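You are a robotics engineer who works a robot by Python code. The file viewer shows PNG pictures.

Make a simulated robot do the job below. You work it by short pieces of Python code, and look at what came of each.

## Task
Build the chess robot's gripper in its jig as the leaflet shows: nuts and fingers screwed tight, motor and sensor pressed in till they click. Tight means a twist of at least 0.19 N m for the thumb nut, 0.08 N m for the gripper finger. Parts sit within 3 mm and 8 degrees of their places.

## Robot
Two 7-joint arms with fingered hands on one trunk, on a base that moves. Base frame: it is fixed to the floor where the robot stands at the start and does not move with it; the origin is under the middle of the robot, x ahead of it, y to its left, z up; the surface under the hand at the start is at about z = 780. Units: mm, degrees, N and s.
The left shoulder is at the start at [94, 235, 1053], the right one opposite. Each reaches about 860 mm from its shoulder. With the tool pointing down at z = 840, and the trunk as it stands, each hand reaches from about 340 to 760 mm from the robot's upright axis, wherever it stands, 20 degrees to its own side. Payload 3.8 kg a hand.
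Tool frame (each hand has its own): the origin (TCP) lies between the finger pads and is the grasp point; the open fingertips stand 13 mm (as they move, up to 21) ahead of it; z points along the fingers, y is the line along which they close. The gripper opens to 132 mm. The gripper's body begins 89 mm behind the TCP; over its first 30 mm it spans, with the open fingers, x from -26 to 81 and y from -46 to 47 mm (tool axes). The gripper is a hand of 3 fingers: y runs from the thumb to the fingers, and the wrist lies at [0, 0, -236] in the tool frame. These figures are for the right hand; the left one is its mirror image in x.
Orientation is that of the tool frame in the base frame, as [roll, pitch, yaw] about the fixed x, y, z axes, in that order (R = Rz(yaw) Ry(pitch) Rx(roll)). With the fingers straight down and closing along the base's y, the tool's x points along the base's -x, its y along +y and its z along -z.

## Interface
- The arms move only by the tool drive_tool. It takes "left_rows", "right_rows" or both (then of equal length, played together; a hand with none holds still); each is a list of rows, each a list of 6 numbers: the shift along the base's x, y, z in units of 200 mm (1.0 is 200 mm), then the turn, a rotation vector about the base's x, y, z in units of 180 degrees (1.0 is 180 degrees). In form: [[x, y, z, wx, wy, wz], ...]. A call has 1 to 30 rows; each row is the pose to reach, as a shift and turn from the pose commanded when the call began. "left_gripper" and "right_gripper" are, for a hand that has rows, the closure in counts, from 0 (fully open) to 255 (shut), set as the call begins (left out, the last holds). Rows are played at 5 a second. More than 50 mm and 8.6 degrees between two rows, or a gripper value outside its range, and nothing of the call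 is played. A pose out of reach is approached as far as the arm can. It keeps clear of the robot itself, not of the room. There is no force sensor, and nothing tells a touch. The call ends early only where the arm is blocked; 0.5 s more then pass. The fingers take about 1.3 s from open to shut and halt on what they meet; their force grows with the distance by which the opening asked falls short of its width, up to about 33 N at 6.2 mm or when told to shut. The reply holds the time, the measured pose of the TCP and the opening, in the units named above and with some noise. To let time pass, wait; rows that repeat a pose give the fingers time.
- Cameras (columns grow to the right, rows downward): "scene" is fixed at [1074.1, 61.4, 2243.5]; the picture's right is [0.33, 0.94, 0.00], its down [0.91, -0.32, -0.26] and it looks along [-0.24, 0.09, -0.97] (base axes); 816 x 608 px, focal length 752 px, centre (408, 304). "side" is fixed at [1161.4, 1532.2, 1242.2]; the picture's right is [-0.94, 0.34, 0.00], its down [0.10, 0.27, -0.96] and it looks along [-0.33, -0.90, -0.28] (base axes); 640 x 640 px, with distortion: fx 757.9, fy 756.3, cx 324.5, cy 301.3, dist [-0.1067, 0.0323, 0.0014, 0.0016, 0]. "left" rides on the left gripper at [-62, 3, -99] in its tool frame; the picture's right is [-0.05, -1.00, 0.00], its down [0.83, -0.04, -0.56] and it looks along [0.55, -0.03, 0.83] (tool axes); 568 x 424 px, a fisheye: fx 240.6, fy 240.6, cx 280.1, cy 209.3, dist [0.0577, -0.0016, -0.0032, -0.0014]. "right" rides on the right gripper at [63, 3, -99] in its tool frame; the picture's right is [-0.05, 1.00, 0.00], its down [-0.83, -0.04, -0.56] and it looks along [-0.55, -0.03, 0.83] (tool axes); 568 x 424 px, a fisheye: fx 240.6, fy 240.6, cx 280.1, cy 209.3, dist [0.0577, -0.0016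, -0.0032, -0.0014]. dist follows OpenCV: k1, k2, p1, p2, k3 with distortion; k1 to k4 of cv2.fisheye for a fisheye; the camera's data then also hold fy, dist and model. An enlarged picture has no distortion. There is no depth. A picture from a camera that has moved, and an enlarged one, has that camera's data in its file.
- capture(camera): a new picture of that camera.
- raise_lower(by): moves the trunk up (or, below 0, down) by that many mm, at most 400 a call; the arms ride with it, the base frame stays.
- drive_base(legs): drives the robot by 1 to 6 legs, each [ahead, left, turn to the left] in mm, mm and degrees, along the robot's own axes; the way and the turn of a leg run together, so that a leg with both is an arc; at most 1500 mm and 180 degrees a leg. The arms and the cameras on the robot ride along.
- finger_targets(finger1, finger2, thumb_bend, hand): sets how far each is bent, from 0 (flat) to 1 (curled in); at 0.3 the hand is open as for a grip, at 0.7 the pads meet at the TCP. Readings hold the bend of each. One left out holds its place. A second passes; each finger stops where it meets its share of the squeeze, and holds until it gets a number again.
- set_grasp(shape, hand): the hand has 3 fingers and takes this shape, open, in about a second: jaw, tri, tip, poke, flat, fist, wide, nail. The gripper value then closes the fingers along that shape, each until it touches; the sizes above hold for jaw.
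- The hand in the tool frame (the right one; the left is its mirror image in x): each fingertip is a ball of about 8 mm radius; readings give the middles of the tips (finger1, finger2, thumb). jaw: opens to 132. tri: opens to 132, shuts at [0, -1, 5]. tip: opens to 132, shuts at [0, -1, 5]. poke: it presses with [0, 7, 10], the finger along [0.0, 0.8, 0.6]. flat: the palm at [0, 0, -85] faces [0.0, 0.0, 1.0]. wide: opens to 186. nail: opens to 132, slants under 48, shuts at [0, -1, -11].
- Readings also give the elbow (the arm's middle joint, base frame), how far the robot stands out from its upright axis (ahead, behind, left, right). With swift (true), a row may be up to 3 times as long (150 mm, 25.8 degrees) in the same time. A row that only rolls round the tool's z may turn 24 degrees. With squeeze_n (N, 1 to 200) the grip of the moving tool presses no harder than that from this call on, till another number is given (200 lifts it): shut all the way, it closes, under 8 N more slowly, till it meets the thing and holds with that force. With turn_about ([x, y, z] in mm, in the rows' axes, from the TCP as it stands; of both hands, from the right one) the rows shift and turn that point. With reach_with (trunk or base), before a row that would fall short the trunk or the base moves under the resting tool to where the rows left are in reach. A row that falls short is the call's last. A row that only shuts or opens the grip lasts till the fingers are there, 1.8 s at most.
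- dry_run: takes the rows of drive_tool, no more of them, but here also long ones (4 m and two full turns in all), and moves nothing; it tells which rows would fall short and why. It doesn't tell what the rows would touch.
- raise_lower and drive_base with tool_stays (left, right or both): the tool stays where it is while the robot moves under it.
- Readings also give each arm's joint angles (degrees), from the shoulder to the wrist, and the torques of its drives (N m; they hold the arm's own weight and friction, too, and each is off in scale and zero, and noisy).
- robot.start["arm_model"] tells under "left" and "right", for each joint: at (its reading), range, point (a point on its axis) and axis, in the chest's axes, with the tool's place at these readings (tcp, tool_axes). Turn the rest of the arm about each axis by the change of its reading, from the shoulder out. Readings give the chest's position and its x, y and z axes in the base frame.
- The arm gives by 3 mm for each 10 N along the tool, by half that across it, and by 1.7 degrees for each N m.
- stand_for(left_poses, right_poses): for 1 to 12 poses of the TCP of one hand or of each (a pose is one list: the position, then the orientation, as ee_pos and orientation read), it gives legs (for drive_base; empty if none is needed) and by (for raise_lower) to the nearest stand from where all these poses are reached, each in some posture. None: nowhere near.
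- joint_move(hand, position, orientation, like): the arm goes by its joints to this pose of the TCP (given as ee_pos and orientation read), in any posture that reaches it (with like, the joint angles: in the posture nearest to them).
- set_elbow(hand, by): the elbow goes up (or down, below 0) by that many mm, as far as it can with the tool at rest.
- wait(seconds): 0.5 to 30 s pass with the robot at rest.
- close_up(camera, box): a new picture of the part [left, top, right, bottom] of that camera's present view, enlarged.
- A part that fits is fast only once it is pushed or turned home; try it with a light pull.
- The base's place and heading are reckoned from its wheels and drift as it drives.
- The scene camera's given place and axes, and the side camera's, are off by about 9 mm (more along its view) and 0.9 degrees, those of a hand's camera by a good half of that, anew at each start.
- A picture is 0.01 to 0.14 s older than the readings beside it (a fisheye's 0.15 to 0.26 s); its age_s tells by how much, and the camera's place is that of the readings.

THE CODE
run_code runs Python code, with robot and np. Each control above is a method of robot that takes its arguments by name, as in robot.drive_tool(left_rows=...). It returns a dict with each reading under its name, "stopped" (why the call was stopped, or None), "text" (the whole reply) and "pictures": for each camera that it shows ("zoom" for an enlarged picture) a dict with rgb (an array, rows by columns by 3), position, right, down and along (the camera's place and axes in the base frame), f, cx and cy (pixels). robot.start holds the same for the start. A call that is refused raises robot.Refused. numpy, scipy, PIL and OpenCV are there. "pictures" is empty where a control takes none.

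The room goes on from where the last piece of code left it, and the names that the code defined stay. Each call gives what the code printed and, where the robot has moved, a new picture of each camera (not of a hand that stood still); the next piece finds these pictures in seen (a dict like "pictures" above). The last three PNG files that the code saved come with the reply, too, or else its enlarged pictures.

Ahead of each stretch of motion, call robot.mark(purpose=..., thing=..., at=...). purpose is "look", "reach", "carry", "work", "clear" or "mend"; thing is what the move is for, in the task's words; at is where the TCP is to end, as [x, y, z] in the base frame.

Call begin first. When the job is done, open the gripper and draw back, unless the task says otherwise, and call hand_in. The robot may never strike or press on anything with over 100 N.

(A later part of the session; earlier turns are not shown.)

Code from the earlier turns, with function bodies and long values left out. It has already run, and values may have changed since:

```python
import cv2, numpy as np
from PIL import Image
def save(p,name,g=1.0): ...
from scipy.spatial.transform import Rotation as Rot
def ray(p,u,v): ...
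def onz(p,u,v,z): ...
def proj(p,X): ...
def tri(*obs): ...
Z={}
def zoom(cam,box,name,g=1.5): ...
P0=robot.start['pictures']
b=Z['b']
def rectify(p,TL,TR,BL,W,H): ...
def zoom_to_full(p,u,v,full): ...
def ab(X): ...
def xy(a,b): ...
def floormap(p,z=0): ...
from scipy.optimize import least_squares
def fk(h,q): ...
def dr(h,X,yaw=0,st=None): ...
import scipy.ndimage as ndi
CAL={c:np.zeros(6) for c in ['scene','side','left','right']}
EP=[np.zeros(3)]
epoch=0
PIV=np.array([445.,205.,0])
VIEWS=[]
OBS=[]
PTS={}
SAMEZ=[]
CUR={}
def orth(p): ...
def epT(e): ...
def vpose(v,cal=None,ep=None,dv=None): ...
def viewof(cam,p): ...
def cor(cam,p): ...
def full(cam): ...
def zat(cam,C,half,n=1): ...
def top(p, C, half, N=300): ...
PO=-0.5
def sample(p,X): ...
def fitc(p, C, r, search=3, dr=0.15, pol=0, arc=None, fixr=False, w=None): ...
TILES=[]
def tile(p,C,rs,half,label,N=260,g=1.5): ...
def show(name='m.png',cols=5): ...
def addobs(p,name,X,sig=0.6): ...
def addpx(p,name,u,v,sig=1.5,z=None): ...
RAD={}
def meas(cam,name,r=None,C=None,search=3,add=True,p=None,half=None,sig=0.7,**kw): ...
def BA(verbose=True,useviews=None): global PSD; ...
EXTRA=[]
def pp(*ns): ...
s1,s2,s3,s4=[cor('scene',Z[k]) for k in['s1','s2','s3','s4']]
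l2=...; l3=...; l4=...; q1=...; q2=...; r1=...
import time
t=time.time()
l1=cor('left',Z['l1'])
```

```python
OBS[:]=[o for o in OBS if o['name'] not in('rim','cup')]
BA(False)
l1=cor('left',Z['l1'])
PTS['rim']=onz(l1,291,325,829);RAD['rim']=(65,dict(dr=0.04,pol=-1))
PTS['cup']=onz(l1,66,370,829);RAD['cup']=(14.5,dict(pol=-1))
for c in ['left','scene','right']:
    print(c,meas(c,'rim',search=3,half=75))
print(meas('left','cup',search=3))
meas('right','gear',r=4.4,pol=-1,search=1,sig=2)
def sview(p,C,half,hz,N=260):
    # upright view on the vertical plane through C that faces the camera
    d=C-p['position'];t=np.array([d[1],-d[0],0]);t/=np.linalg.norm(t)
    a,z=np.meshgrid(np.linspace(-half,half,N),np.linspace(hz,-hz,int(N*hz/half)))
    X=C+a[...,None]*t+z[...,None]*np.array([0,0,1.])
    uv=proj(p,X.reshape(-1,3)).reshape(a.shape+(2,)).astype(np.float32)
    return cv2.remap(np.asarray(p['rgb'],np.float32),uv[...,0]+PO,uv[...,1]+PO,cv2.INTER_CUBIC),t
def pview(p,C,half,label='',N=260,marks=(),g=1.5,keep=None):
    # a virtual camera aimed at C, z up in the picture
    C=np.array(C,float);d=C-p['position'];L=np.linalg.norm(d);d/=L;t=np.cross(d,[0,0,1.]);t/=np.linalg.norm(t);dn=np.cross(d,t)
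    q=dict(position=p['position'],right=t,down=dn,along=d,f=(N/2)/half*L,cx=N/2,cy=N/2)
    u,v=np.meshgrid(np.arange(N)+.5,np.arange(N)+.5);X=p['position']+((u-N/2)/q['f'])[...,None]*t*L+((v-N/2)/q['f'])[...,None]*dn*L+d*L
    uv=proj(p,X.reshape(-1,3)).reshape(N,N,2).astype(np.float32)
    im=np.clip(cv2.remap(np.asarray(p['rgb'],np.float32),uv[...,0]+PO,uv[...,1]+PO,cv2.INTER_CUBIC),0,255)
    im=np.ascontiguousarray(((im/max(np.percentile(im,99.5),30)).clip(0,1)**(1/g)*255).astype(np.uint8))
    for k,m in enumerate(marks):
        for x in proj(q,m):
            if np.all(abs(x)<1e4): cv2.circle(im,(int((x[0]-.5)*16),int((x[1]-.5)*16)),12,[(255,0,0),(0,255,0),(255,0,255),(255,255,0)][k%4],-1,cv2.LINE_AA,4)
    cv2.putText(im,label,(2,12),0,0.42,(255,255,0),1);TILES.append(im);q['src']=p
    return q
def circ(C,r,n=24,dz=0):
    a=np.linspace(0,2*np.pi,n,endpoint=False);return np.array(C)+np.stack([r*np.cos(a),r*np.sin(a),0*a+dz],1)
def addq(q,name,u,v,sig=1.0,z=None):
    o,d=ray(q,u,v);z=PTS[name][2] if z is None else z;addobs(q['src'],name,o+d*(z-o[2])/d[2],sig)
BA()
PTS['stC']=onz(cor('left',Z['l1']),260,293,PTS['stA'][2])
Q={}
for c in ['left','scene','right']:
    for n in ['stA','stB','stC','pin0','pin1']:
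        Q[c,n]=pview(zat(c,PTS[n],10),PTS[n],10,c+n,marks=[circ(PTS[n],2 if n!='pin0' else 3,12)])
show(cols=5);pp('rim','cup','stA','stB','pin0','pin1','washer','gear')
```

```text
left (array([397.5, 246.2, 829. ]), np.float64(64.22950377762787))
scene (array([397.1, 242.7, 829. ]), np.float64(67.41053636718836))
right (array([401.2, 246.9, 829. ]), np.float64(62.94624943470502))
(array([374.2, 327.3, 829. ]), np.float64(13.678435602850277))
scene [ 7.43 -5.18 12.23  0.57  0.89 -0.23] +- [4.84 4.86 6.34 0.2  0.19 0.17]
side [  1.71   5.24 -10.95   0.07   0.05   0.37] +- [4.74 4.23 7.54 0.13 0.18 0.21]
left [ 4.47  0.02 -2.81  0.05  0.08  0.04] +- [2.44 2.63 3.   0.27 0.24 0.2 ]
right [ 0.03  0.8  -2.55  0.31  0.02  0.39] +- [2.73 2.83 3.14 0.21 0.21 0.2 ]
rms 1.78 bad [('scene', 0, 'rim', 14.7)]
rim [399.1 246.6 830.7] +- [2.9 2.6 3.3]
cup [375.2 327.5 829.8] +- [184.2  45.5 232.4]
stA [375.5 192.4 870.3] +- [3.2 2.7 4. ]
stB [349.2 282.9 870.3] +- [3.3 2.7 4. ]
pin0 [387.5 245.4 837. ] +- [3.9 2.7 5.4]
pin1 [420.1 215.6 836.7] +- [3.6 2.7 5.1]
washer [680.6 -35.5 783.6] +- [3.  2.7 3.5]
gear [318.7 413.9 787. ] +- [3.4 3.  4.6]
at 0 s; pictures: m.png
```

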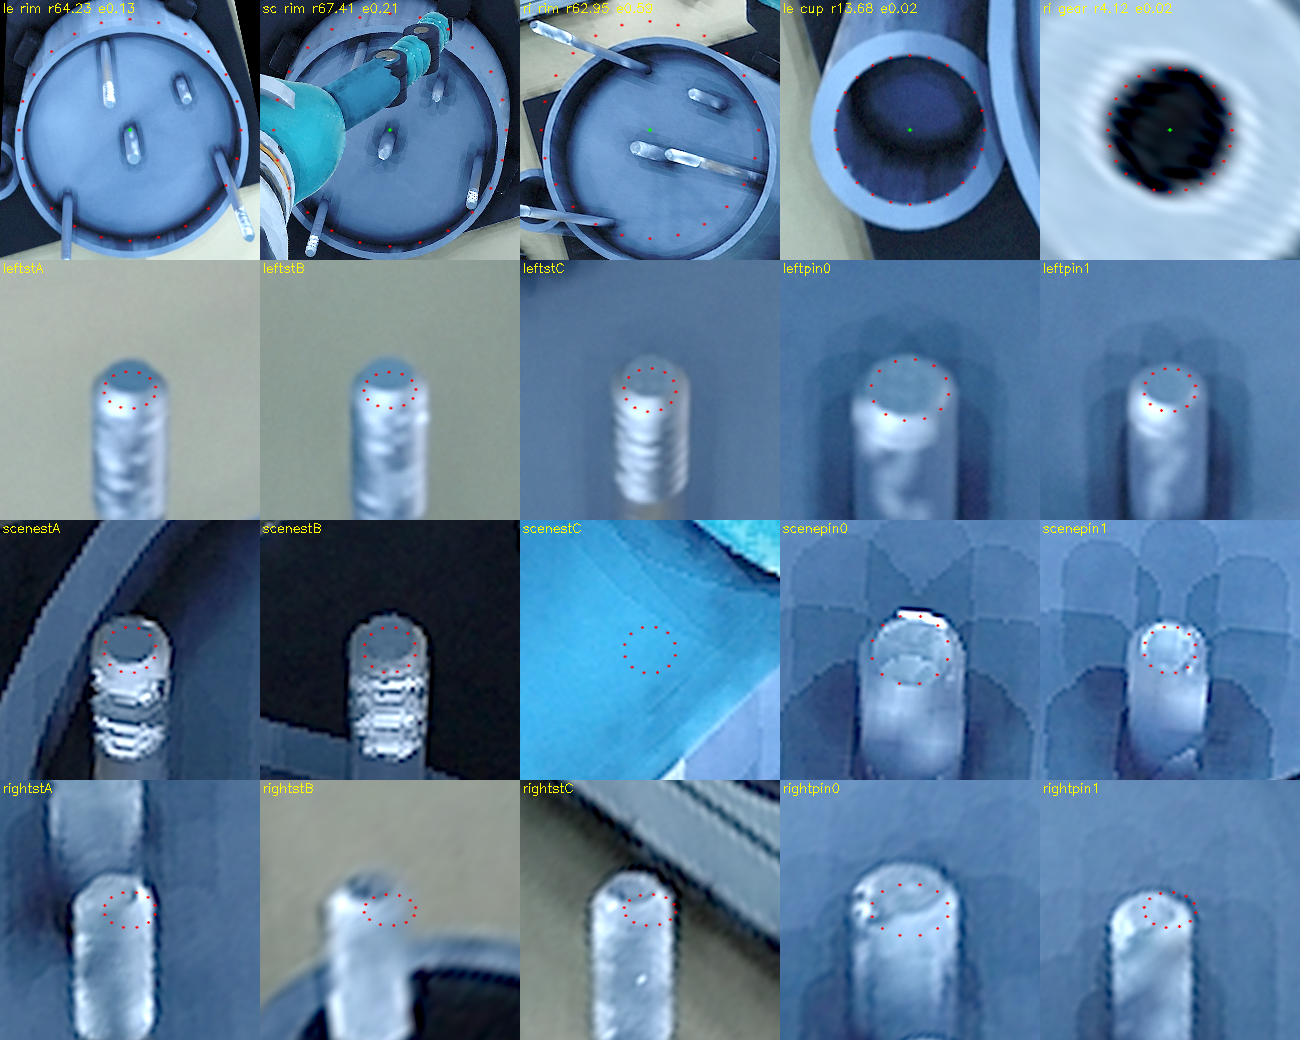

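```python
OBS[:]=[o for o in OBS if o['name'] not in('rim','cup')]
for (c,n),(u,v) in {('left','stA'):(130,376),('left','stB'):(388,375),('left','stC'):(651,375),('left','pin0'):(906,385),('left','pin1'):(1168,385),
  ('scene','stA'):(131,641),('scene','stB'):(389,641),('scene','pin0'):(911,648),('scene','pin1'):(1167,648),
  ('right','stA'):(115,889),('right','stB'):(366,886),('right','stC'):(633,887),('right','pin0'):(906,887),('right','pin1'):(1153,907)}.items():
    addq(Q[c,n],n,u%260,v%260,1.0 if c!='right' else 1.5)
SAMEZ.append(['pin0','pin1'])
BA();pp()
PTS['rim']=np.array([*PTS['pin0'][:2],821.]);RAD['rim']=(65,dict(dr=0.02,pol=-1))
for c in ['left','scene','right']:
    print(c,meas(c,'rim',search=3,half=75,add=False))
show()
```

```text
scene [ 6.99 -4.26 11.56  0.61  0.89 -0.23] +- [4.62 4.74 6.32 0.19 0.18 0.17]
side [  2.17   5.02 -11.2    0.08   0.04   0.36] +- [4.71 4.19 7.49 0.13 0.18 0.21]
left [ 4.54  0.33 -3.01  0.03  0.11  0.07] +- [2.4  2.61 2.94 0.25 0.22 0.18]
right [ 0.28  0.72 -1.69  0.23 -0.02  0.39] +- [2.71 2.79 3.11 0.2  0.2  0.2 ]
rms 0.32 bad []
bl0 [ 845.2 -122.6  799.7] +- [3.3 3.  3.6]
bl1 [804.4 -86.7 799.7] +- [3.2 2.8 3.6]
bl2 [ 834.4 -175.8  799.7] +- [3.3 3.1 3.6]
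bl3 [ 896.6 -105.4  799.7] +- [3.4 2.9 3.6]
cl1 [746.7  85.  803.1] +- [2.9 2.5 3.5]
cl2 [776.7  -4.2 803.1] +- [3.  2.6 3.5]
cl3 [846.8  29.9 792. ] +- None
cup [375.2 327.5 829.8] +- None
fg1 [537.5  54.9 897.2] +- [2.8 2.6 3.2]
fg2 [600.3  73.1 897.2] +- [2.8 2.6 3.2]
fg3 [663.   91.4 897.2] +- [2.9 2.6 3.2]
gear [317.9 413.9 786.8] +- [3.3 3.  4.2]
jigc1 [492.1 188.4 780.3] +- [3.  2.6 4.3]
jigc2 [331.2 140.7 780.4] +- [3.5 2.8 4.3]
motor [721.  185.5 824.9] +- [2.8 2.4 3.5]
nutA [648.8 685.8 792.7] +- [3.  3.5 3.4]
nutB [712.8 600.5 792.7] +- [3.  3.2 3.4]
nutC [549.9 191.4 792.7] +- [2.8 2.5 3.4]
pin0 [387.3 244.9 837.9] +- [2.8 2.6 3.3]
pin1 [419.9 215.1 837.9] +- [2.8 2.5 3.3]
pinion [777.4 269.8 795.1] +- [2.9 2.5 3.5]
rim [399.1 246.6 830.7] +- None
sensor [437.4 117.3 799.2] +- [2.9 2.6 3.5]
slA [520.5 277.1 794.5] +- [2.8 2.5 3.4]
slB [615.3 225.5 794.5] +- [2.8 2.5 3.4]
slC [776.4 188.8 794.5] +- [2.9 2.5 3.4]
sp1 [702.7 253.1 798.6] +- [2.8 2.5 3.4]
sp2 [847.2 174.5 798.6] +- [3.1 2.5 3.4]
sp3 [616.  851.3 798.6] +- [3.3 4.2 3.4]
stA [375.2 192.2 872.2] +- [2.8 2.5 3.2]
stB [348.8 282.5 872.2] +- [2.9 2.6 3.2]
stC [440.1 260.4 872.2] +- [2.7 2.5 3.2]
washer [680.5 -35.8 784.4] +- [3.  2.7 3.5]
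left (array([384.8, 244.5, 821. ]), np.float64(65.29086741686272))
scene (array([385.8, 245.6, 821. ]), np.float64(64.51632115906625))
right (array([389.4, 249.8, 821. ]), np.float64(65.28314940968632))
at 0 s; pictures: m.png
```

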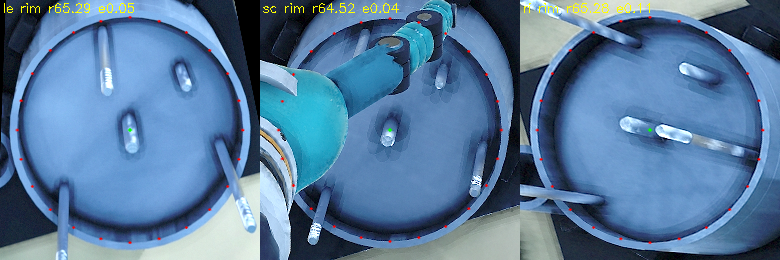

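```python
from scipy.interpolate import CubicSpline,PchipInterpolator
def Rpsi(psi): return Rot.from_euler('z',psi,degrees=True)*Rot.from_matrix(np.diag([-1,1,-1.]))
def Rof(st,h): return Rot.from_euler('xyz',st[h+'_orientation'],degrees=True)
ST=dict(robot.start)
CMD={h:dict(p=np.array(ST[h+'_ee_pos'],float),psi=0.0,tilt=np.zeros(3)) for h in['left','right']}
LOG=[]
def w2o(X):
    Re,te=epT(EP[epoch]);return Re.T@(np.array(X,float)-te)
def o2w(X):
    Re,te=epT(EP[epoch]);return Re@np.array(X,float)+te
def tcp(h): return o2w(ST[h+'_ee_pos'])
def psiof(h):
    y=Rof(ST,h).as_matrix()[:,1];a=np.degrees(np.arctan2(y[1],y[0]))-90
    return a+360*round((CMD[h]['psi']-a)/360)
def tiltof(h):
    z=Rof(ST,h).as_matrix()[:,2];return np.degrees(z[:2])
def path(h,wps,v=38,w=7.5,n=None,lin=False):
    # wps: [x,y,z,psi] in the odometry frame; smooth speed profile
    c=CMD[h];W=np.array([[*c['p'],c['psi']]]+[list(q) for q in wps],float)
    seg=np.maximum(np.linalg.norm(np.diff(W[:,:3],axis=0),axis=1)/v,abs(np.diff(W[:,3]))/w)+1e-6
    s=np.concatenate([[0],np.cumsum(seg)]);f=PchipInterpolator(s,W) if len(W)>2 else (lambda t:W[0]+np.outer(t/s[-1],W[1]-W[0]))
    ss=np.linspace(0,s[-1],400);D=f(ss);cost=np.maximum(np.linalg.norm(np.diff(D[:,:3],axis=0),axis=1)/v,abs(np.diff(D[:,3]))/w)+1e-9
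    cs=np.concatenate([[0],np.cumsum(cost)]);T=cs[-1]
    nmin=max(1,int(np.ceil(T))) if lin else max(2,int(np.ceil(T+min(2.5,T*0.8+0.3))))
    n=max(n or 0,nmin);t=np.linspace(0,1,401)
    a=1e-6 if lin else float(np.clip(1-T/n,1e-3,0.5));vel=np.minimum(1,np.minimum(t,1-t)/a+1e-9);u=np.cumsum(vel);u=(u-u[0])/(u[-1]-u[0])
    uu=np.interp(np.arange(1,n+1)/n,t,u)
    return f(np.interp(uu*T,cs,ss))
def torows(h,Pth,dt=None):
    c=CMD[h];rows=[]
    for i,q in enumerate(Pth):
        R=Rot.from_euler('z',q[3]-c['psi'],degrees=True)
        if dt is not None: R=Rot.from_rotvec(np.radians(dt)*(i+1)/len(Pth))*R
        rv=R.as_rotvec()/np.pi
        if dt is None: rv=np.array([0,0,(q[3]-c['psi'])/180]) if abs(q[3]-c['psi'])<=180 else rv
        rows.append([float(x) for x in [*((q[:3]-c['p'])/200),*rv]])
    return rows
def report(hs):
    for h in hs:
        with np.printoptions(precision=2):
            print(h,'tcp',tcp(h),'psi %.2f'%psiof(h),'err',np.array(ST[h+'_ee_pos'])-CMD[h]['p'],'tilt',tiltof(h),'open',ST[h+'_opening'])
        print('   q',ST[h+'_joint angles'],'tq',ST[h+'_joint torques'],'tips',ST[h+'_fingertips'],'elbow',ST[h+'_elbow'])
def upd(r):
    ST.update({k:v for k,v in r.items() if k!='pictures'});LOG.append({k:v for k,v in r.items() if k not in('pictures','text')})
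    if r.get('stopped'): print('STOPPED:',r['stopped'],'\n',r['text'][:600])
    return r
def play(paths,grip={},dt={},quiet=False,**kw):
    n=max(len(p) for p in paths.values());paths={h:np.vstack([p]+[p[-1:]]*(n-len(p))) for h,p in paths.items()}
    for i in range(0,n,30):
        a={h+'_rows':torows(h,p[i:i+30],dt.get(h) if i==0 else None) for h,p in paths.items()}
        if i==0: a.update({h+'_gripper':int(round(g)) for h,g in grip.items()})
        r=upd(robot.drive_tool(**a,**kw))
        for h,p in paths.items():
            q=p[i:i+30][-1];CMD[h]['p']=q[:3].copy();CMD[h]['psi']=q[3]
        if r.get('stopped') or 'short' in r['text']:
            print(r['text'][:700])
            for h in paths: CMD[h]['p']=np.array(ST[h+'_ee_pos'],float);CMD[h]['psi']=psiof(h)
            raise RuntimeError('stopped')
    if not quiet: report(paths)
    return r
def W4(X,psi): return [*w2o(X[:3]),psi-EP[epoch][2]]
def go(grip={},v=38,w=7.5,dry=False,dt={},quiet=False,squeeze=None,**wp):
    wp={h:[W4(q[:3],q[3]) for q in ws] for h,ws in wp.items()}
    n=max(len(path(h,ws,v,w)) for h,ws in wp.items());ps={h:path(h,ws,v,w,n) for h,ws in wp.items()}
    if dry:
        k=max(1,int(np.ceil(n/30)));r=robot.dry_run(**{h+'_rows':torows(h,p[(n-1)%k::k]) for h,p in ps.items()});print(n,'rows;',r['text'].split('\n')[0] if 'every' in r['text'] else r['text']);return ps
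    return play(ps,grip,dt,quiet,**({'squeeze_n':squeeze} if squeeze else {}))
def rel(h,d=(0,0,0),dpsi=0,v=10,w=7.5,grip=None,hold=0,dt=None,lin=False,quiet=False,squeeze=None):
    Re,_=epT(EP[epoch]);c=CMD[h];p=path(h,[[*(c['p']+Re.T@np.array(d,float)),c['psi']+dpsi]],v,w,lin=lin or (np.linalg.norm(d)<v and abs(dpsi)<w))
    p=np.vstack([p]+[p[-1:]]*hold)
    return play({h:p},{} if grip is None else {h:grip},{} if dt is None else {h:dt},quiet,**({'squeeze_n':squeeze} if squeeze else {}))
def cnt(op): return 255*(1-op/132)
wa=PTS['washer'];ge=PTS['gear']
go(dry=True,right=[[650,-45,900,0]],left=[[318,414,900,131]])
go(dry=True,right=[[650,-45,900,0],[*wa[:2],820,0],[*wa[:2],770,0]])
go(dry=True,right=[[650,-45,900,0],[*wa[:2],850,0]])
go(dry=True,left=[[318,414,900,131],[318,414,790,131],[318,414,920,131],[387,245,920,131],[387,245,830,131]]);
```

```text
20 rows; every row is in reach
16 rows; every row is in reach
14 rows; every row is in reach
34 rows; every row is in reach
at 0 s; pictures: scene, side
```

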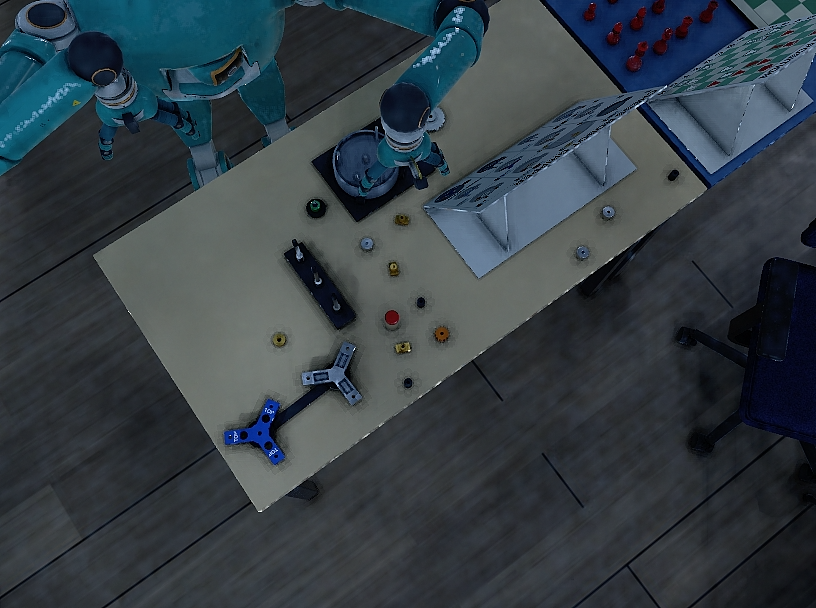

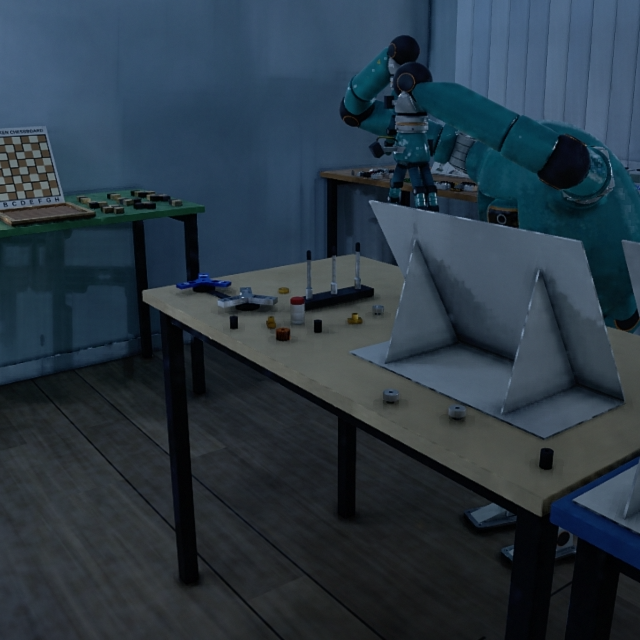

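```python
robot.mark(purpose='reach',thing='washer and big gear',at=[680,-36,790])
upd(robot.set_grasp(shape='nail',hand='right'));report(['right'])
go(right=[[655,-42,890,0]],left=[[318,414,910,131]],grip={'right':cnt(36),'left':cnt(90)})
print(ST['chest position'],ST['time_s'])
```

```text
right tcp [ 351.7 -118.7 1072.7] psi 0.00 err [0. 0. 0.] tilt [ 0. -0.] open 131.9
   q [128.4, 61.1, -44.9, 116.4, 125.2, -115.2, 6.9] tq [12.08, 2.51, 3.78, -2.19, 0.11, 0.02, -0.12] tips [[11.9, 73.5, 5.4], [-12.6, 74.6, 4.6], [-0.6, -75.1, 4.0]] elbow [359.3, -383.2, 1168.5]
right tcp [654.6 -42.3 889.6] psi 0.00 err [-0.4 -0.3 -0.4] tilt [ 0. -0.] open 36.7
   q [123.8, 29.2, -74.7, 43.4, 93.5, -95.6, -48.5] tq [20.13, 5.87, 4.29, 0.22, 0.03, 0.04, -0.15] tips [[12.1, 26.2, -11.0], [-11.8, 25.8, -10.9], [-0.9, -27.3, -11.8]] elbow [413.7, -220.6, 1093.0]
left tcp [316.3 412.2 910.3] psi 130.90 err [-1.7 -1.8  0.3] tilt [-0.15 -0.13] open 88.3
   q [101.9, 130.2, -68.6, 133.1, -67.6, 83.1, 69.7] tq [2.34, 4.03, 8.71, -3.45, -0.02, 0.15, -0.11] tips [[-11.6, 52.2, 5.3], [12.4, 52.7, 6.7], [0.4, -53.6, 4.8]] elbow [47.0, 533.6, 1169.5]
[46.6, 0.2, 1049.2] 5.3
at 5 s; pictures: scene, right, left, side
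```

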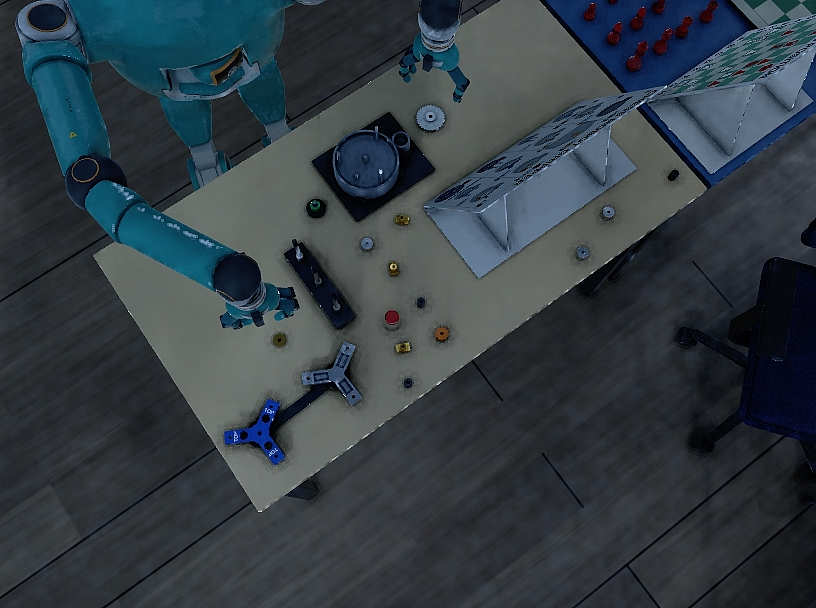

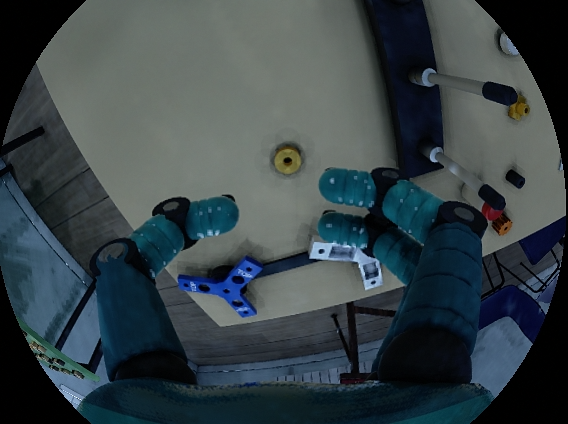

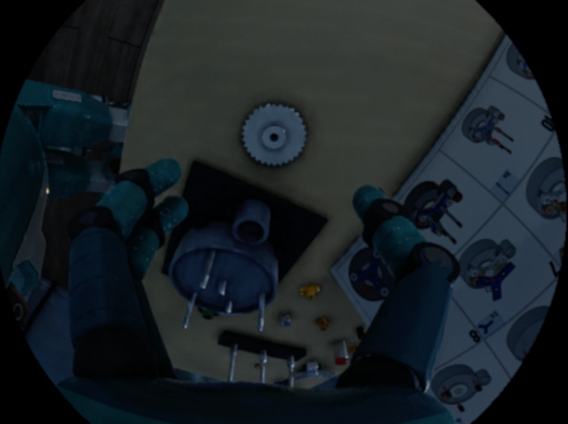

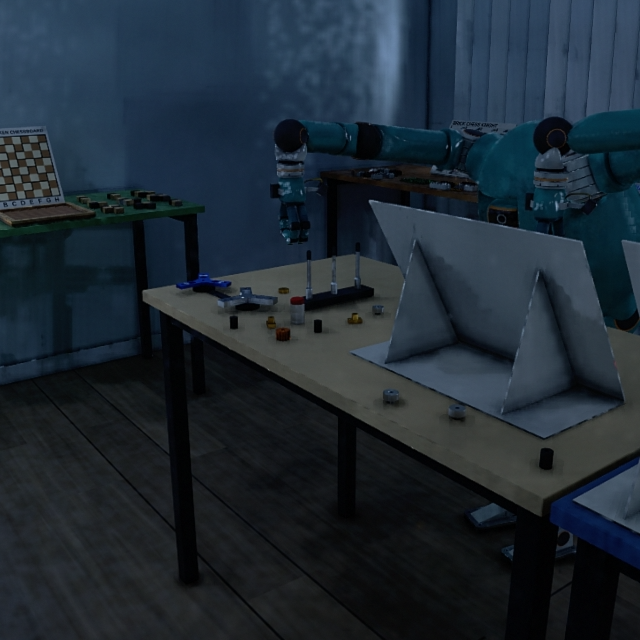

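```python
for c in CAL: full(c)
print(CUR['left']['position'],seen['left']['position'],CUR['right']['position'],seen['right']['position'],CUR['left']['age_s'])
RAD['gear']=(11,dict(dr=0.05));RAD['washer']=(12,dict(dr=0.05));RAD['cup']=(14,dict(pol=-1))
RAD['pinion']=(3.4,dict(pol=-1))
for n in ['washer','bl0','bl1','bl2','bl3','cl2','slB','sp1','pinion']: meas('right',n,search=3,half=18,sig=1.0)
for n in ['gear','slA','nutC']: meas('left',n,search=3,half=18)
PTS['cup']=np.array([366,327,829.]);meas('left','cup',search=5);meas('scene','cup',search=5);meas('scene','gear',search=1)
PTS['rim']=np.array([*PTS['pin0'][:2],825.]);meas('scene','rim',search=2);meas('left','rim',search=4)
show('m.png',6)
for n in ['stA','stB','stC','pin0','pin1']:
    Q['left',n]=pview(zat('left',PTS[n],10),PTS[n],10,'left'+n,marks=[circ(PTS[n],2 if n!='pin0' else 3,12)])
n='stC';Q['scene',n]=pview(zat('scene',PTS[n],10),PTS[n],10,'sc'+n,marks=[circ(PTS[n],2,12)])
show('n.png',6)
zoom('right',[180,130,400,290],'a',1.5);
```

```text
[ 274.5  459.1 1008.7] [ 274.5  459.1 1008.7] [593.8 -37.9 989.5] [593.8 -37.9 989.5] 0.23
at 5 s; pictures: m.png, n.png, a.png
```

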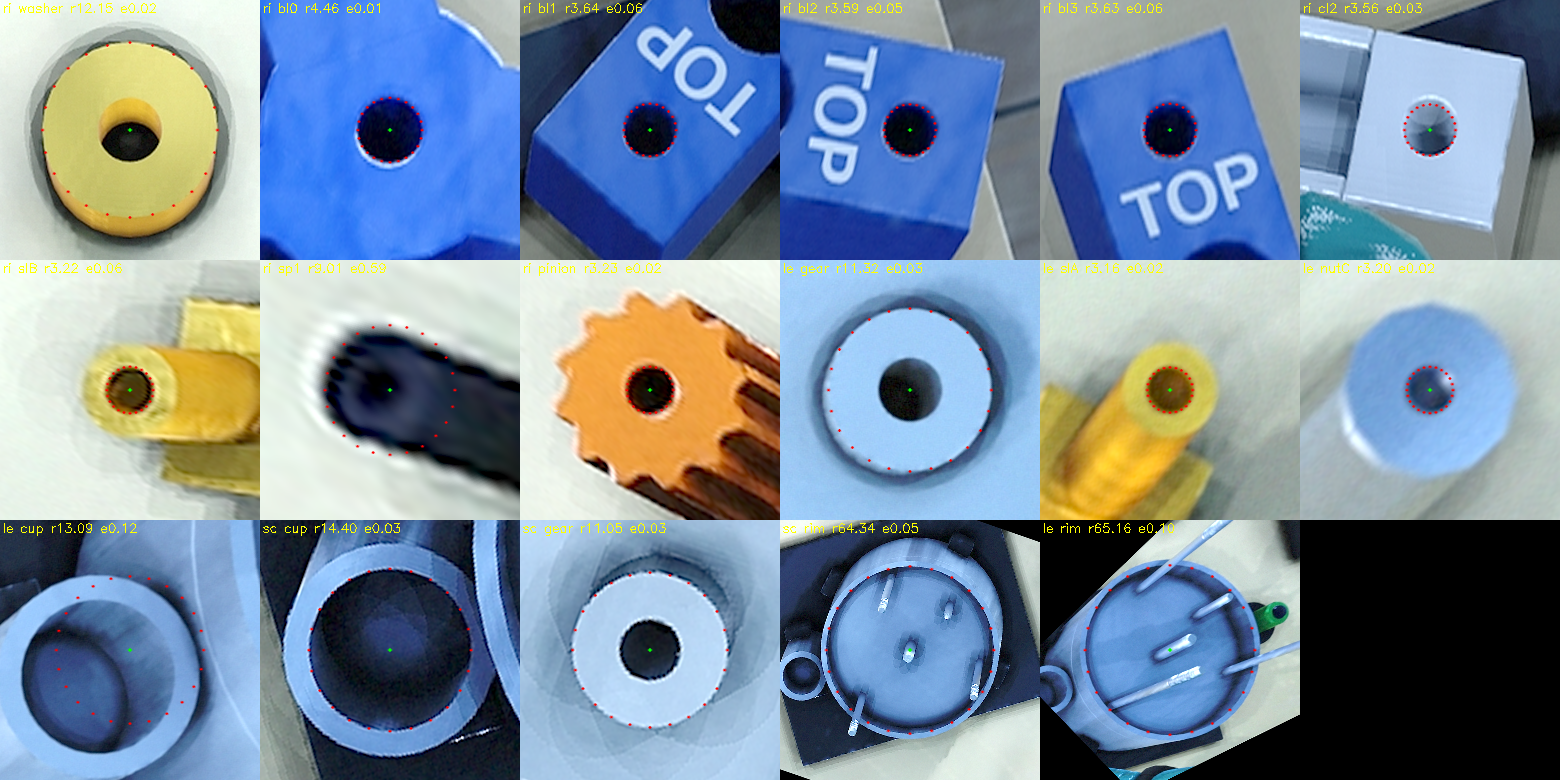

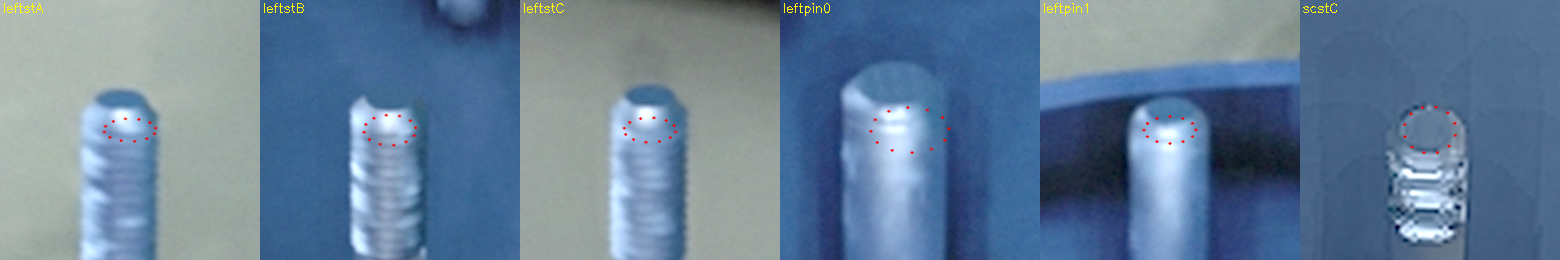

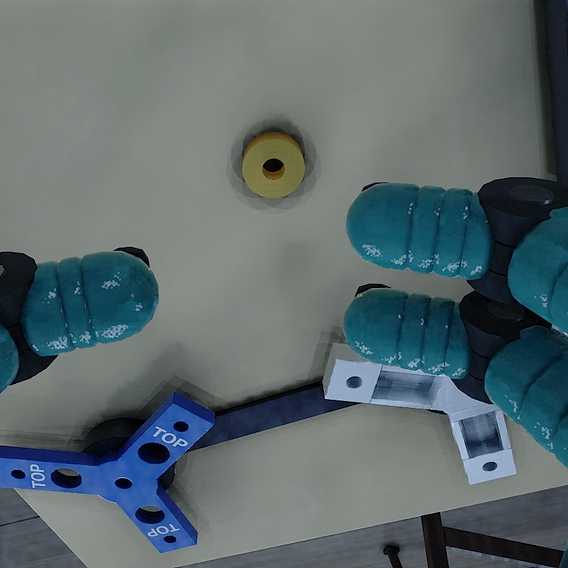

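```python
def drop(cam,*names):
    vi=viewof(cam,CUR[cam]);OBS[:]=[o for o in OBS if not(o['vi']==vi and o['name'] in names)]
drop('right','sp1','cl2');drop('left','cup')
for (c,n),(u,v) in {('left','stA'):(119,99),('left','stB'):(388,98),('left','stC'):(648,96),('left','pin0'):(894,81),('left','pin1'):(1168,110),('scene','stC'):(1428,130)}.items():
    addq(Q[c,n],n,u%260,v%260,1.0)
addpx(cor('left',Z['l1']),'cup',66,371,2)
BA();meas('left','cup',search=3);BA()
pp('washer','gear','pin0','pin1','rim','cup','stA','stB','stC','sp1','nutC','slA')
def camtool(h):
    # nominal camera in the tool frame, then corrected
    s=1 if h=='right' else -1
    return s
def tips_w(h):
    R=Rot.from_euler('z',EP[epoch][2],degrees=True).as_matrix()@Rpsi(CMD[h]['psi']).as_matrix()
    return o2w(CMD[h]['p'])+np.array(ST[h+'_fingertips'])@R.T
def sph(p,C,r,n=24):
    d=C-p['position'];L=np.linalg.norm(d);d/=L;t=np.cross(d,[0,0,1.]);t/=np.linalg.norm(t);u=np.cross(d,t);a=np.linspace(0,2*np.pi,n,endpoint=False)
    return C+r/np.sqrt(1-(r/L)**2)*(np.cos(a)[:,None]*t+np.sin(a)[:,None]*u)
for h in ['right','left']:
    for T in tips_w(h):
        p=zat(h,T,16);pview(p,T,16,h,marks=[sph(p,T,8)])
for c in ['side','scene']:
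    T=tips_w('right');p=zat(c,T.mean(0),50);pview(p,T.mean(0),45,c,marks=[sph(p,t,8) for t in T],N=520)
    if c=='side': tl=TILES.pop();show('m.png',7);TILES.append(tl)
show('n.png')
```

```text
scene [ 9.17 -4.28 20.21  0.69  0.83 -0.4 ] +- [3.89 3.84 3.86 0.15 0.14 0.13]
side [ 5.28  2.64 -4.32  0.07 -0.03  0.22] +- [4.04 3.81 4.77 0.13 0.16 0.2 ]
left [ 5.25  0.29 -2.86 -0.09  0.02 -0.02] +- [0.79 1.7  2.38 0.13 0.13 0.13]
right [1.46 2.77 0.49 0.31 0.14 0.39] +- [1.21 1.78 2.47 0.12 0.13 0.15]
rms 0.67 bad [('left', 4, 'pin1', 4.4)]
scene [ 8.96 -4.9  20.1   0.67  0.84 -0.4 ] +- [3.9  3.83 3.86 0.14 0.14 0.13]
side [ 5.28  2.79 -4.44  0.07 -0.03  0.23] +- [4.05 3.81 4.77 0.13 0.16 0.2 ]
left [ 5.15  0.34 -2.83 -0.07  0.04 -0.04] +- [0.79 1.7  2.38 0.13 0.13 0.13]
right [1.49 2.76 0.56 0.31 0.14 0.39] +- [1.21 1.78 2.47 0.12 0.13 0.15]
rms 0.7 bad [('left', 4, 'pin1', 4.6)]
washer [680.  -33.3 786.3] +- [1.1 1.1 3. ]
gear [319.2 411.7 790.9] +- [0.5 0.5 3. ]
pin0 [388.8 244.5 841.2] +- [0.5 0.5 2.9]
pin1 [420.9 215.2 841. ] +- [0.6 0.5 2.9]
rim [389.  244.6 828.5] +- [0.5 0.5 2.9]
cup [363.  329.7 815.9] +- [0.5 0.5 2.9]
stA [376.4 192.1 874.6] +- [0.6 0.5 2.9]
stB [349.7 281.7 874.5] +- [0.5 0.5 2.9]
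stC [440.8 260.  874.6] +- [0.5 0.4 2.9]
sp1 [701.2 253.8 800.8] +- [0.9 0.8 3. ]
nutC [549.6 192.  795. ] +- [0.6 0.6 2.9]
slA [520.2 277.  796.8] +- [0.6 0.5 2.9]
at 5 s; pictures: m.png, n.png
```

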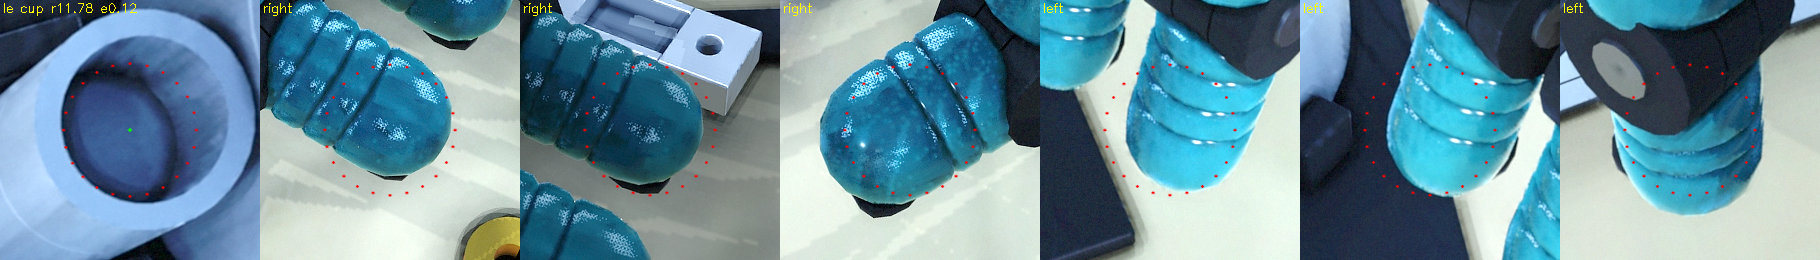

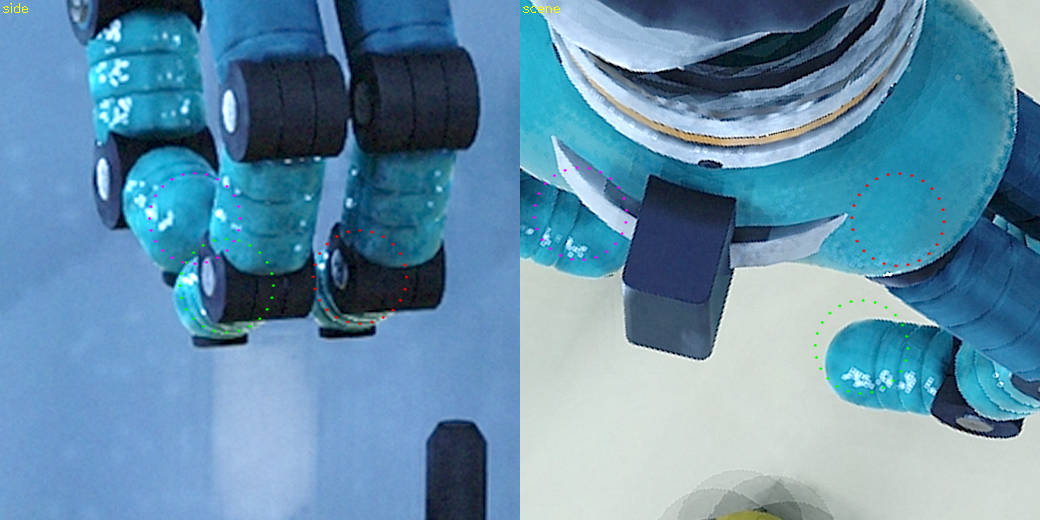

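```python
drop('left','cup')
upd(robot.wait(seconds=0.5));report(['right','left'])
old={c:viewof(c,CUR[c]) for c in ['left','right']}
for c in CAL: full(c)
for c in old:
    v=VIEWS[old[c]];print(c,v['pos'],CUR[c]['position'],np.degrees(Rot.from_matrix(orth(CUR[c])@v['R'].T).as_rotvec())*100)
for h in ['right','left']:
    for k,T in enumerate(tips_w(h)):
        p=zat(h,T,16,n=2);Q[h,k]=pview(p,T,16,h,marks=[sph(p,T,8)],N=400)
show('m.png',3)
```

```text
right tcp [654.5 -42.1 889.6] psi 0.00 err [-0.5 -0.1 -0.4] tilt [ 0. -0.] open 36.7
   q [123.7, 29.2, -74.7, 43.5, 93.5, -95.6, -48.4] tq [19.5, 5.73, 3.62, 0.56, 0.17, 0.02, -0.1] tips [[12.1, 26.2, -11.0], [-11.8, 25.8, -10.9], [-0.9, -27.3, -11.8]] elbow [413.7, -220.6, 1093.0]
left tcp [316.5 412.3 910.3] psi 130.80 err [-1.5 -1.7  0.3] tilt [-0.15 -0.13] open 88.3
   q [101.9, 130.2, -68.6, 133.1, -67.6, 83.2, 69.6] tq [2.54, 3.99, 8.81, -3.37, 0.03, 0.04, -0.1] tips [[-11.6, 52.2, 5.3], [12.4, 52.7, 6.7], [0.4, -53.6, 4.8]] elbow [47.0, 533.6, 1169.5]
left [ 274.5  459.1 1008.7] [ 274.7  459.2 1008.8] [ 2.2  3.4 -7.2]
right [593.8 -37.9 989.5] [593.7 -37.8 989.5] [ 1.5 -2.7  1. ]
at 6 s; pictures: scene, side, m.png
```

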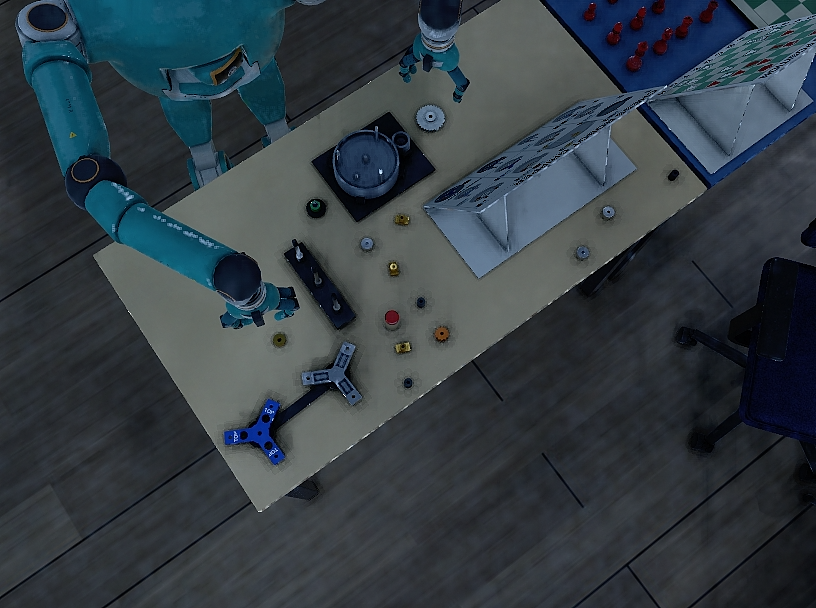

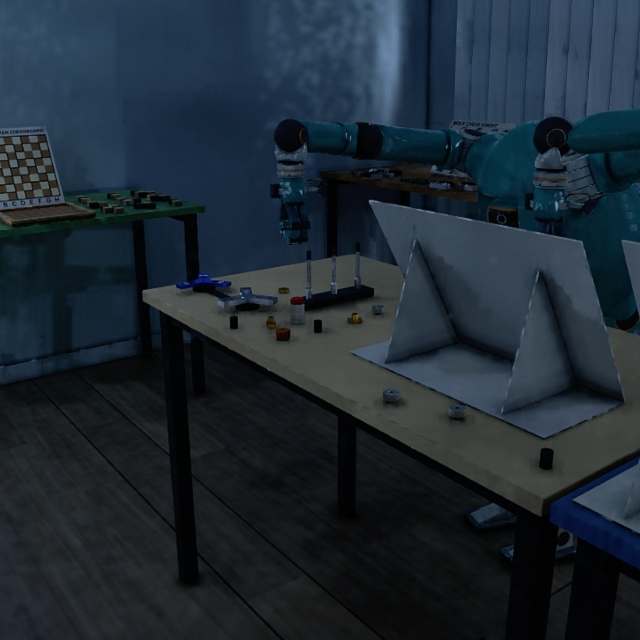

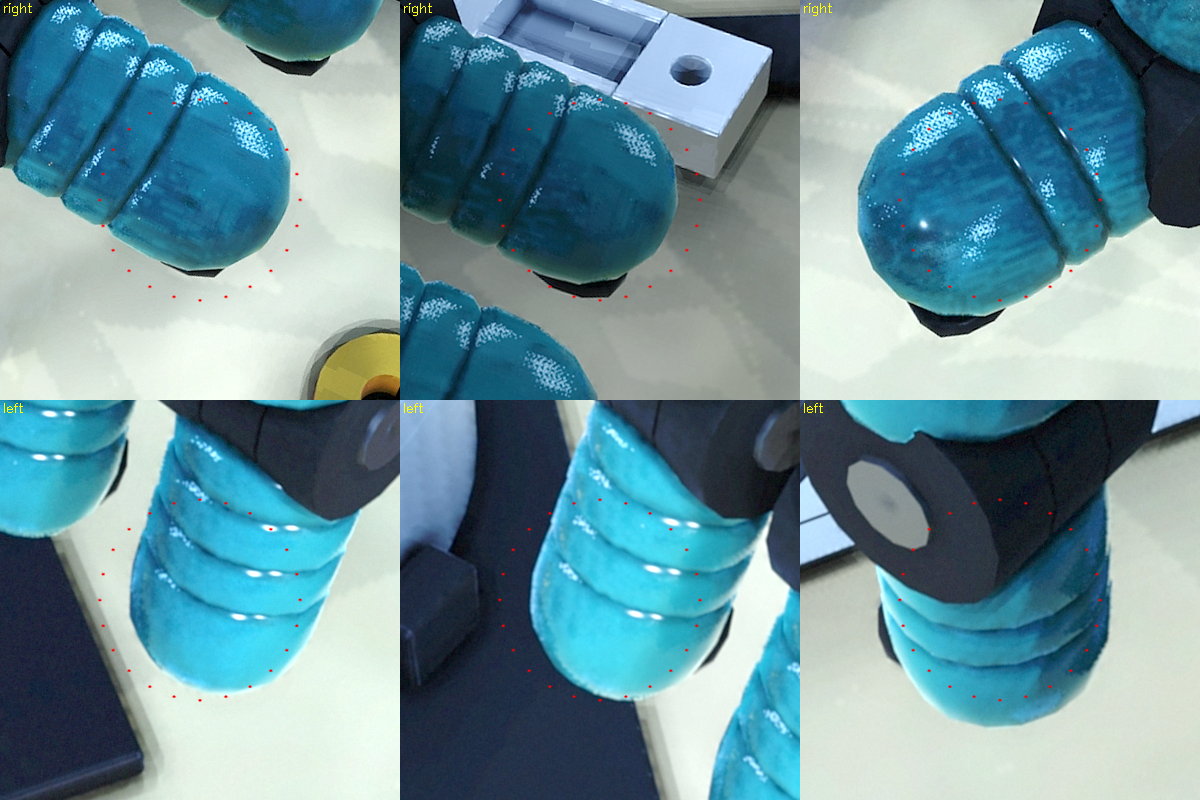

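```python
def fkw(h,st=None):
    st=st or ST;p,R,pts=fk(h,st[h+'_joint angles']);Cc=np.array(st['chest position']);Cr=np.array(st['chest axes']).T
    return Cr@p+Cc,Cr@R,[Cr@x+Cc for x in pts]
np.set_printoptions(precision=2)
for st,pics in [(robot.start,P0),(ST,CUR)]:
    print(st['chest position'],st['chest axes'],st['robot x, y, heading'])
    for h in ['left','right']:
        p,R,pts=fkw(h,st);Rr=Rof(st,h).as_matrix();cp=pics[h]
        print(h,'fk',p,'read',st[h+'_ee_pos'],st[h+'_orientation'],'cam in tool(read)',Rr.T@(cp['position']-st[h+'_ee_pos']),'cam in tool(fk)',R.T@(cp['position']-p))
        with np.printoptions(precision=4): print((Rr.T@orth(cp)).T.ravel(),np.degrees(Rot.from_matrix(R@Rr.T).as_rotvec()))
for i,v in enumerate(VIEWS): print(i,v['cam'],v['dv'])
print(ST['text'])
```

```text
[46.7, 0.2, 1048.7] [[0.874, 0.0, -0.4859], [0.0, 1.0, 0.0], [0.4859, 0.0, 0.874]] [0.2, 2.2, 0.1]
left fk [ 526.68  274.8  1001.33] read [526.9, 274.8, 1001.4] [180.0, -0.1, -180.0] cam in tool(read) [-61.83   3.9  -98.11] cam in tool(fk) [-62.22   3.93 -98.06]
[-0.0525 -0.9986  0.0001  0.8325 -0.0439 -0.5523  0.5516 -0.0289  0.8336] [ 0.0344 -0.0997  0.0247]
right fk [ 352.69 -118.99 1072.51] read [351.7, -118.7, 1072.7] [-180.0, 0.0, -180.0] cam in tool(read) [ 61.4   2.1 -98.5] cam in tool(fk) [ 62.3    2.35 -98.74]
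[-0.0533  0.9986  0.0002 -0.8304 -0.0442 -0.5554 -0.5546 -0.0298  0.8316] [-0.0028 -0.0479 -0.0365]
[46.6, 0.2, 1049.2] [[0.8744, 0.0, -0.4852], [0.0, 1.0, 0.0], [0.4852, 0.0, 0.8744]] [0.2, 2.2, 0.1]
left fk [316.92 413.02 909.35] read [316.5, 412.3, 910.3] [179.8, 0.0, -49.2] cam in tool(read) [-62.82   1.34 -98.5 ] cam in tool(fk) [-62.56   2.05 -99.43]
[-0.0532 -0.9986 -0.0015  0.8307 -0.0434 -0.555   0.5542 -0.0308  0.8318] [ 0.029  -0.022   0.0091]
right fk [656.   -42.14 889.  ] read [654.5, -42.1, 889.6] [-180.0, 0.0, -180.0] cam in tool(read) [ 60.8   4.3 -99.9] cam in tool(fk) [  62.33    4.21 -100.49]
[-0.0516  0.9987  0.0004 -0.8301 -0.0427 -0.556  -0.5552 -0.029   0.8312] [-0.0335  0.0154 -0.0642]
0 scene [0. 0. 0. 0. 0. 0.]
1 side [0. 0. 0. 0. 0. 0.]
2 left [ 0.   -0.06  0.28  0.    0.04  0.1 ]
3 right [-0.02  0.13  0.06  0.03 -0.    0.04]
4 left [-0.01 -0.   -0.27  0.03  0.02 -0.1 ]
5 right [ 0.05 -0.12 -0.04 -0.02  0.01 -0.05]
6 left [0. 0. 0. 0. 0. 0.]
7 right [0. 0. 0. 0. 0. 0.]
time_s: 5.8
left_ee_pos: [316.5, 412.3, 910.3]
left_orientation: [179.8, 0.0, -49.2]
left_opening: 88.3
left_shape: jaw
left_bend: [0.42, 0.42, 0.44]
left_fingertips: [[-11.6, 52.2, 5.3], [12.4, 52.7, 6.7], [0.4, -53.6, 4.8]]
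left_joint angles: [101.9, 130.2, -68.6, 133.1, -67.6, 83.2, 69.6]
left_joint torques: [2.54, 3.99, 8.81, -3.37, 0.03, 0.04, -0.1]
left_elbow: [47.0, 533.6, 1169.5]
right_ee_pos: [654.5, -42.1, 889.6]
right_orientation: [-180.0, 0.0, -180.0]
right_opening: 36.7
right_shape: nail
right_bend: [0.64, 0.64, 0.47]
right_fingertips: [[12.1, 26.2, -11.0], [-11.8, 25.8, -10.9], [-0.9, -27.3, -11.8]]
right_joint angles: [123.7, 29.2, -74.7, 43.5, 93.5, -95.6, -48.4]
right_joint torques: [19.5, 5.73, 3.62, 0.56, 0.17, 0.02, -0.1]
right_elbow: [413.7, -220.6, 1093.0]
trunk travel left (down, up): [-350.0, 132.0]
robot x, y, heading: [0.2, 2.2, 0.1]
stands out: [707.0, 280.0, 610.0, 304.0]
chest position: [46.6, 0.2, 1049.2]
chest axes: [[0.8744, 0.0, -0.4852], [0.0, 1.0, 0.0], [0.4852, 0.0, 0.8744]]
at 6 s; pictures: none, as the robot has not moved
```

```python
def _o(M): U,_,Vt=np.linalg.svd(np.array(M,float));return U@Vt
MP={'left':np.array([-62.4,2.9,-98.8]),'right':np.array([62.4,3.0,-98.9])}
MR={'left':_o(np.array([[-0.0526,-0.9986,0],[0.8307,-0.0437,-0.555],[0.5543,-0.0295,0.8318]]).T),'right':_o(np.array([[-0.0526,0.9986,0],[-0.8307,-0.0437,-0.555],[-0.5543,-0.0295,0.8318]]).T)}
def fuse(h,st=None,pic=None):
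    st=st or ST;p,R,_=fkw(h,st);Rs=[Rof(st,h).as_matrix(),_o(R)];ps=[np.array(st[h+'_ee_pos']),p];w=[1,0.7]
    if pic is not None: Rs.append(orth(pic)@MR[h].T);w.append(1)
    Rm=Rot.from_matrix(np.array(Rs)).mean(weights=w).as_matrix()
    if pic is not None: ps.append(pic['position']-Rm@MP[h])
    return np.average(ps,0,weights=w),Rm
def viewof(cam,p,st=None):
    key=np.concatenate([p['position'],p['right'],p['along']])
    for i,v in enumerate(VIEWS):
        if v['cam']==cam and np.allclose(v['key'],key,atol=1e-6): return i
    v=dict(cam=cam,key=key,pos=np.array(p['position'],float),R=orth(p),ep=epoch,dv=np.zeros(6))
    if cam in MP:
        t,R=fuse(cam,st,p);v.update(pos=t+R@MP[cam],R=R@MR[cam],tcp=t,tR=R)
    VIEWS.append(v);return len(VIEWS)-1
for i,v in enumerate(VIEWS):
    pic=dict(position=v['pos'],right=v['R'][:,0],down=v['R'][:,1],along=v['R'][:,2])
    src={0:P0,1:P0,2:P0,3:P0,6:CUR,7:CUR}.get(i)
    v['key']=np.concatenate([src[v['cam']][k] for k in('position','right','along')]) if src else np.zeros(9)
    if v['cam'] in MP:
        t,R=fuse(v['cam'],robot.start if i<4 else ST,pic);v.update(pos=t+R@MP[v['cam']],R=R@MR[v['cam']],tcp=t,tR=R)
def toolpose(h):
    # world pose of the tool for the present picture, with the view's correction
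    v=VIEWS[viewof(h,CUR[h])];Re,te=epT(EP[v['ep']]);R=Rot.from_rotvec(np.radians(v['dv'][3:])).as_matrix()@v['tR']
    return Re@(v['pos']+v['dv'][:3]-R@MP[h])+te,Re@R
def tips_w(h):
    t,R=toolpose(h);return t+np.array(ST[h+'_fingertips'])@R.T
TIPOBS=[]
def addtip(h,k,q,u,v):
    o,d=ray(q,u,v);p=q['src'];TIPOBS.append((h,np.array(ST[h+'_fingertips'][k]),np.array([d@p['right'],d@p['down'],d@p['along']])))
def tipres(P,cal):
    out=[]
    for h,T,d in TIPOBS:
        o=MP[h]+MR[h]@cal[h][:3];dd=MR[h]@Rot.from_rotvec(np.radians(cal[h][3:])).apply(d);out.append(np.cross(T-o,dd)/0.9)
    return np.concatenate(out)
for h,k,u,v in [('right',0,199,178),('right',1,185,191),('right',2,166,208),('left',0,222,200),('left',1,222,208),('left',2,203,218)]: addtip(h,k,Q[h,k],u,v)
EXTRA[:]=[tipres]
OBS[:]=[o for o in OBS if not(o['vi']==4 and o['name']=='pin1')]
BA()
T=tips_w('right')
for c in ['side','scene']:
    for k in [0,1,2]:
        p=zat(c,T[k],16,n=2);Q[c,k]=pview(p,T[k],16,c,marks=[sph(p,T[k],7.4 if k<2 else 8.6)],N=400)
show('m.png',3);pp('washer','gear','pin0','sp1')
```

```text
scene [ 8.08 -4.49 19.84  0.7   0.8  -0.25] +- [3.75 3.71 2.36 0.14 0.14 0.1 ]
side [ 2.67  2.28 -1.43  0.11  0.08  0.26] +- [3.76 3.29 4.38 0.12 0.15 0.19]
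left [ 5.69  1.4  -2.99 -0.04 -0.02  0.09] +- [0.6  0.58 0.83 0.12 0.12 0.11]
right [ 1.27  3.5  -1.49  0.39 -0.03  0.44] +- [0.55 0.54 1.08 0.12 0.12 0.12]
rms 0.38 bad []
washer [678.48 -34.79 787.66] +- [0.79 0.62 1.21]
gear [319.12 410.93 792.4 ] +- [0.47 0.49 1.1 ]
pin0 [388.27 243.79 842.82] +- [0.45 0.41 0.97]
sp1 [700.33 252.17 801.64] +- [0.65 0.63 1.25]
at 6 s; pictures: m.png
```

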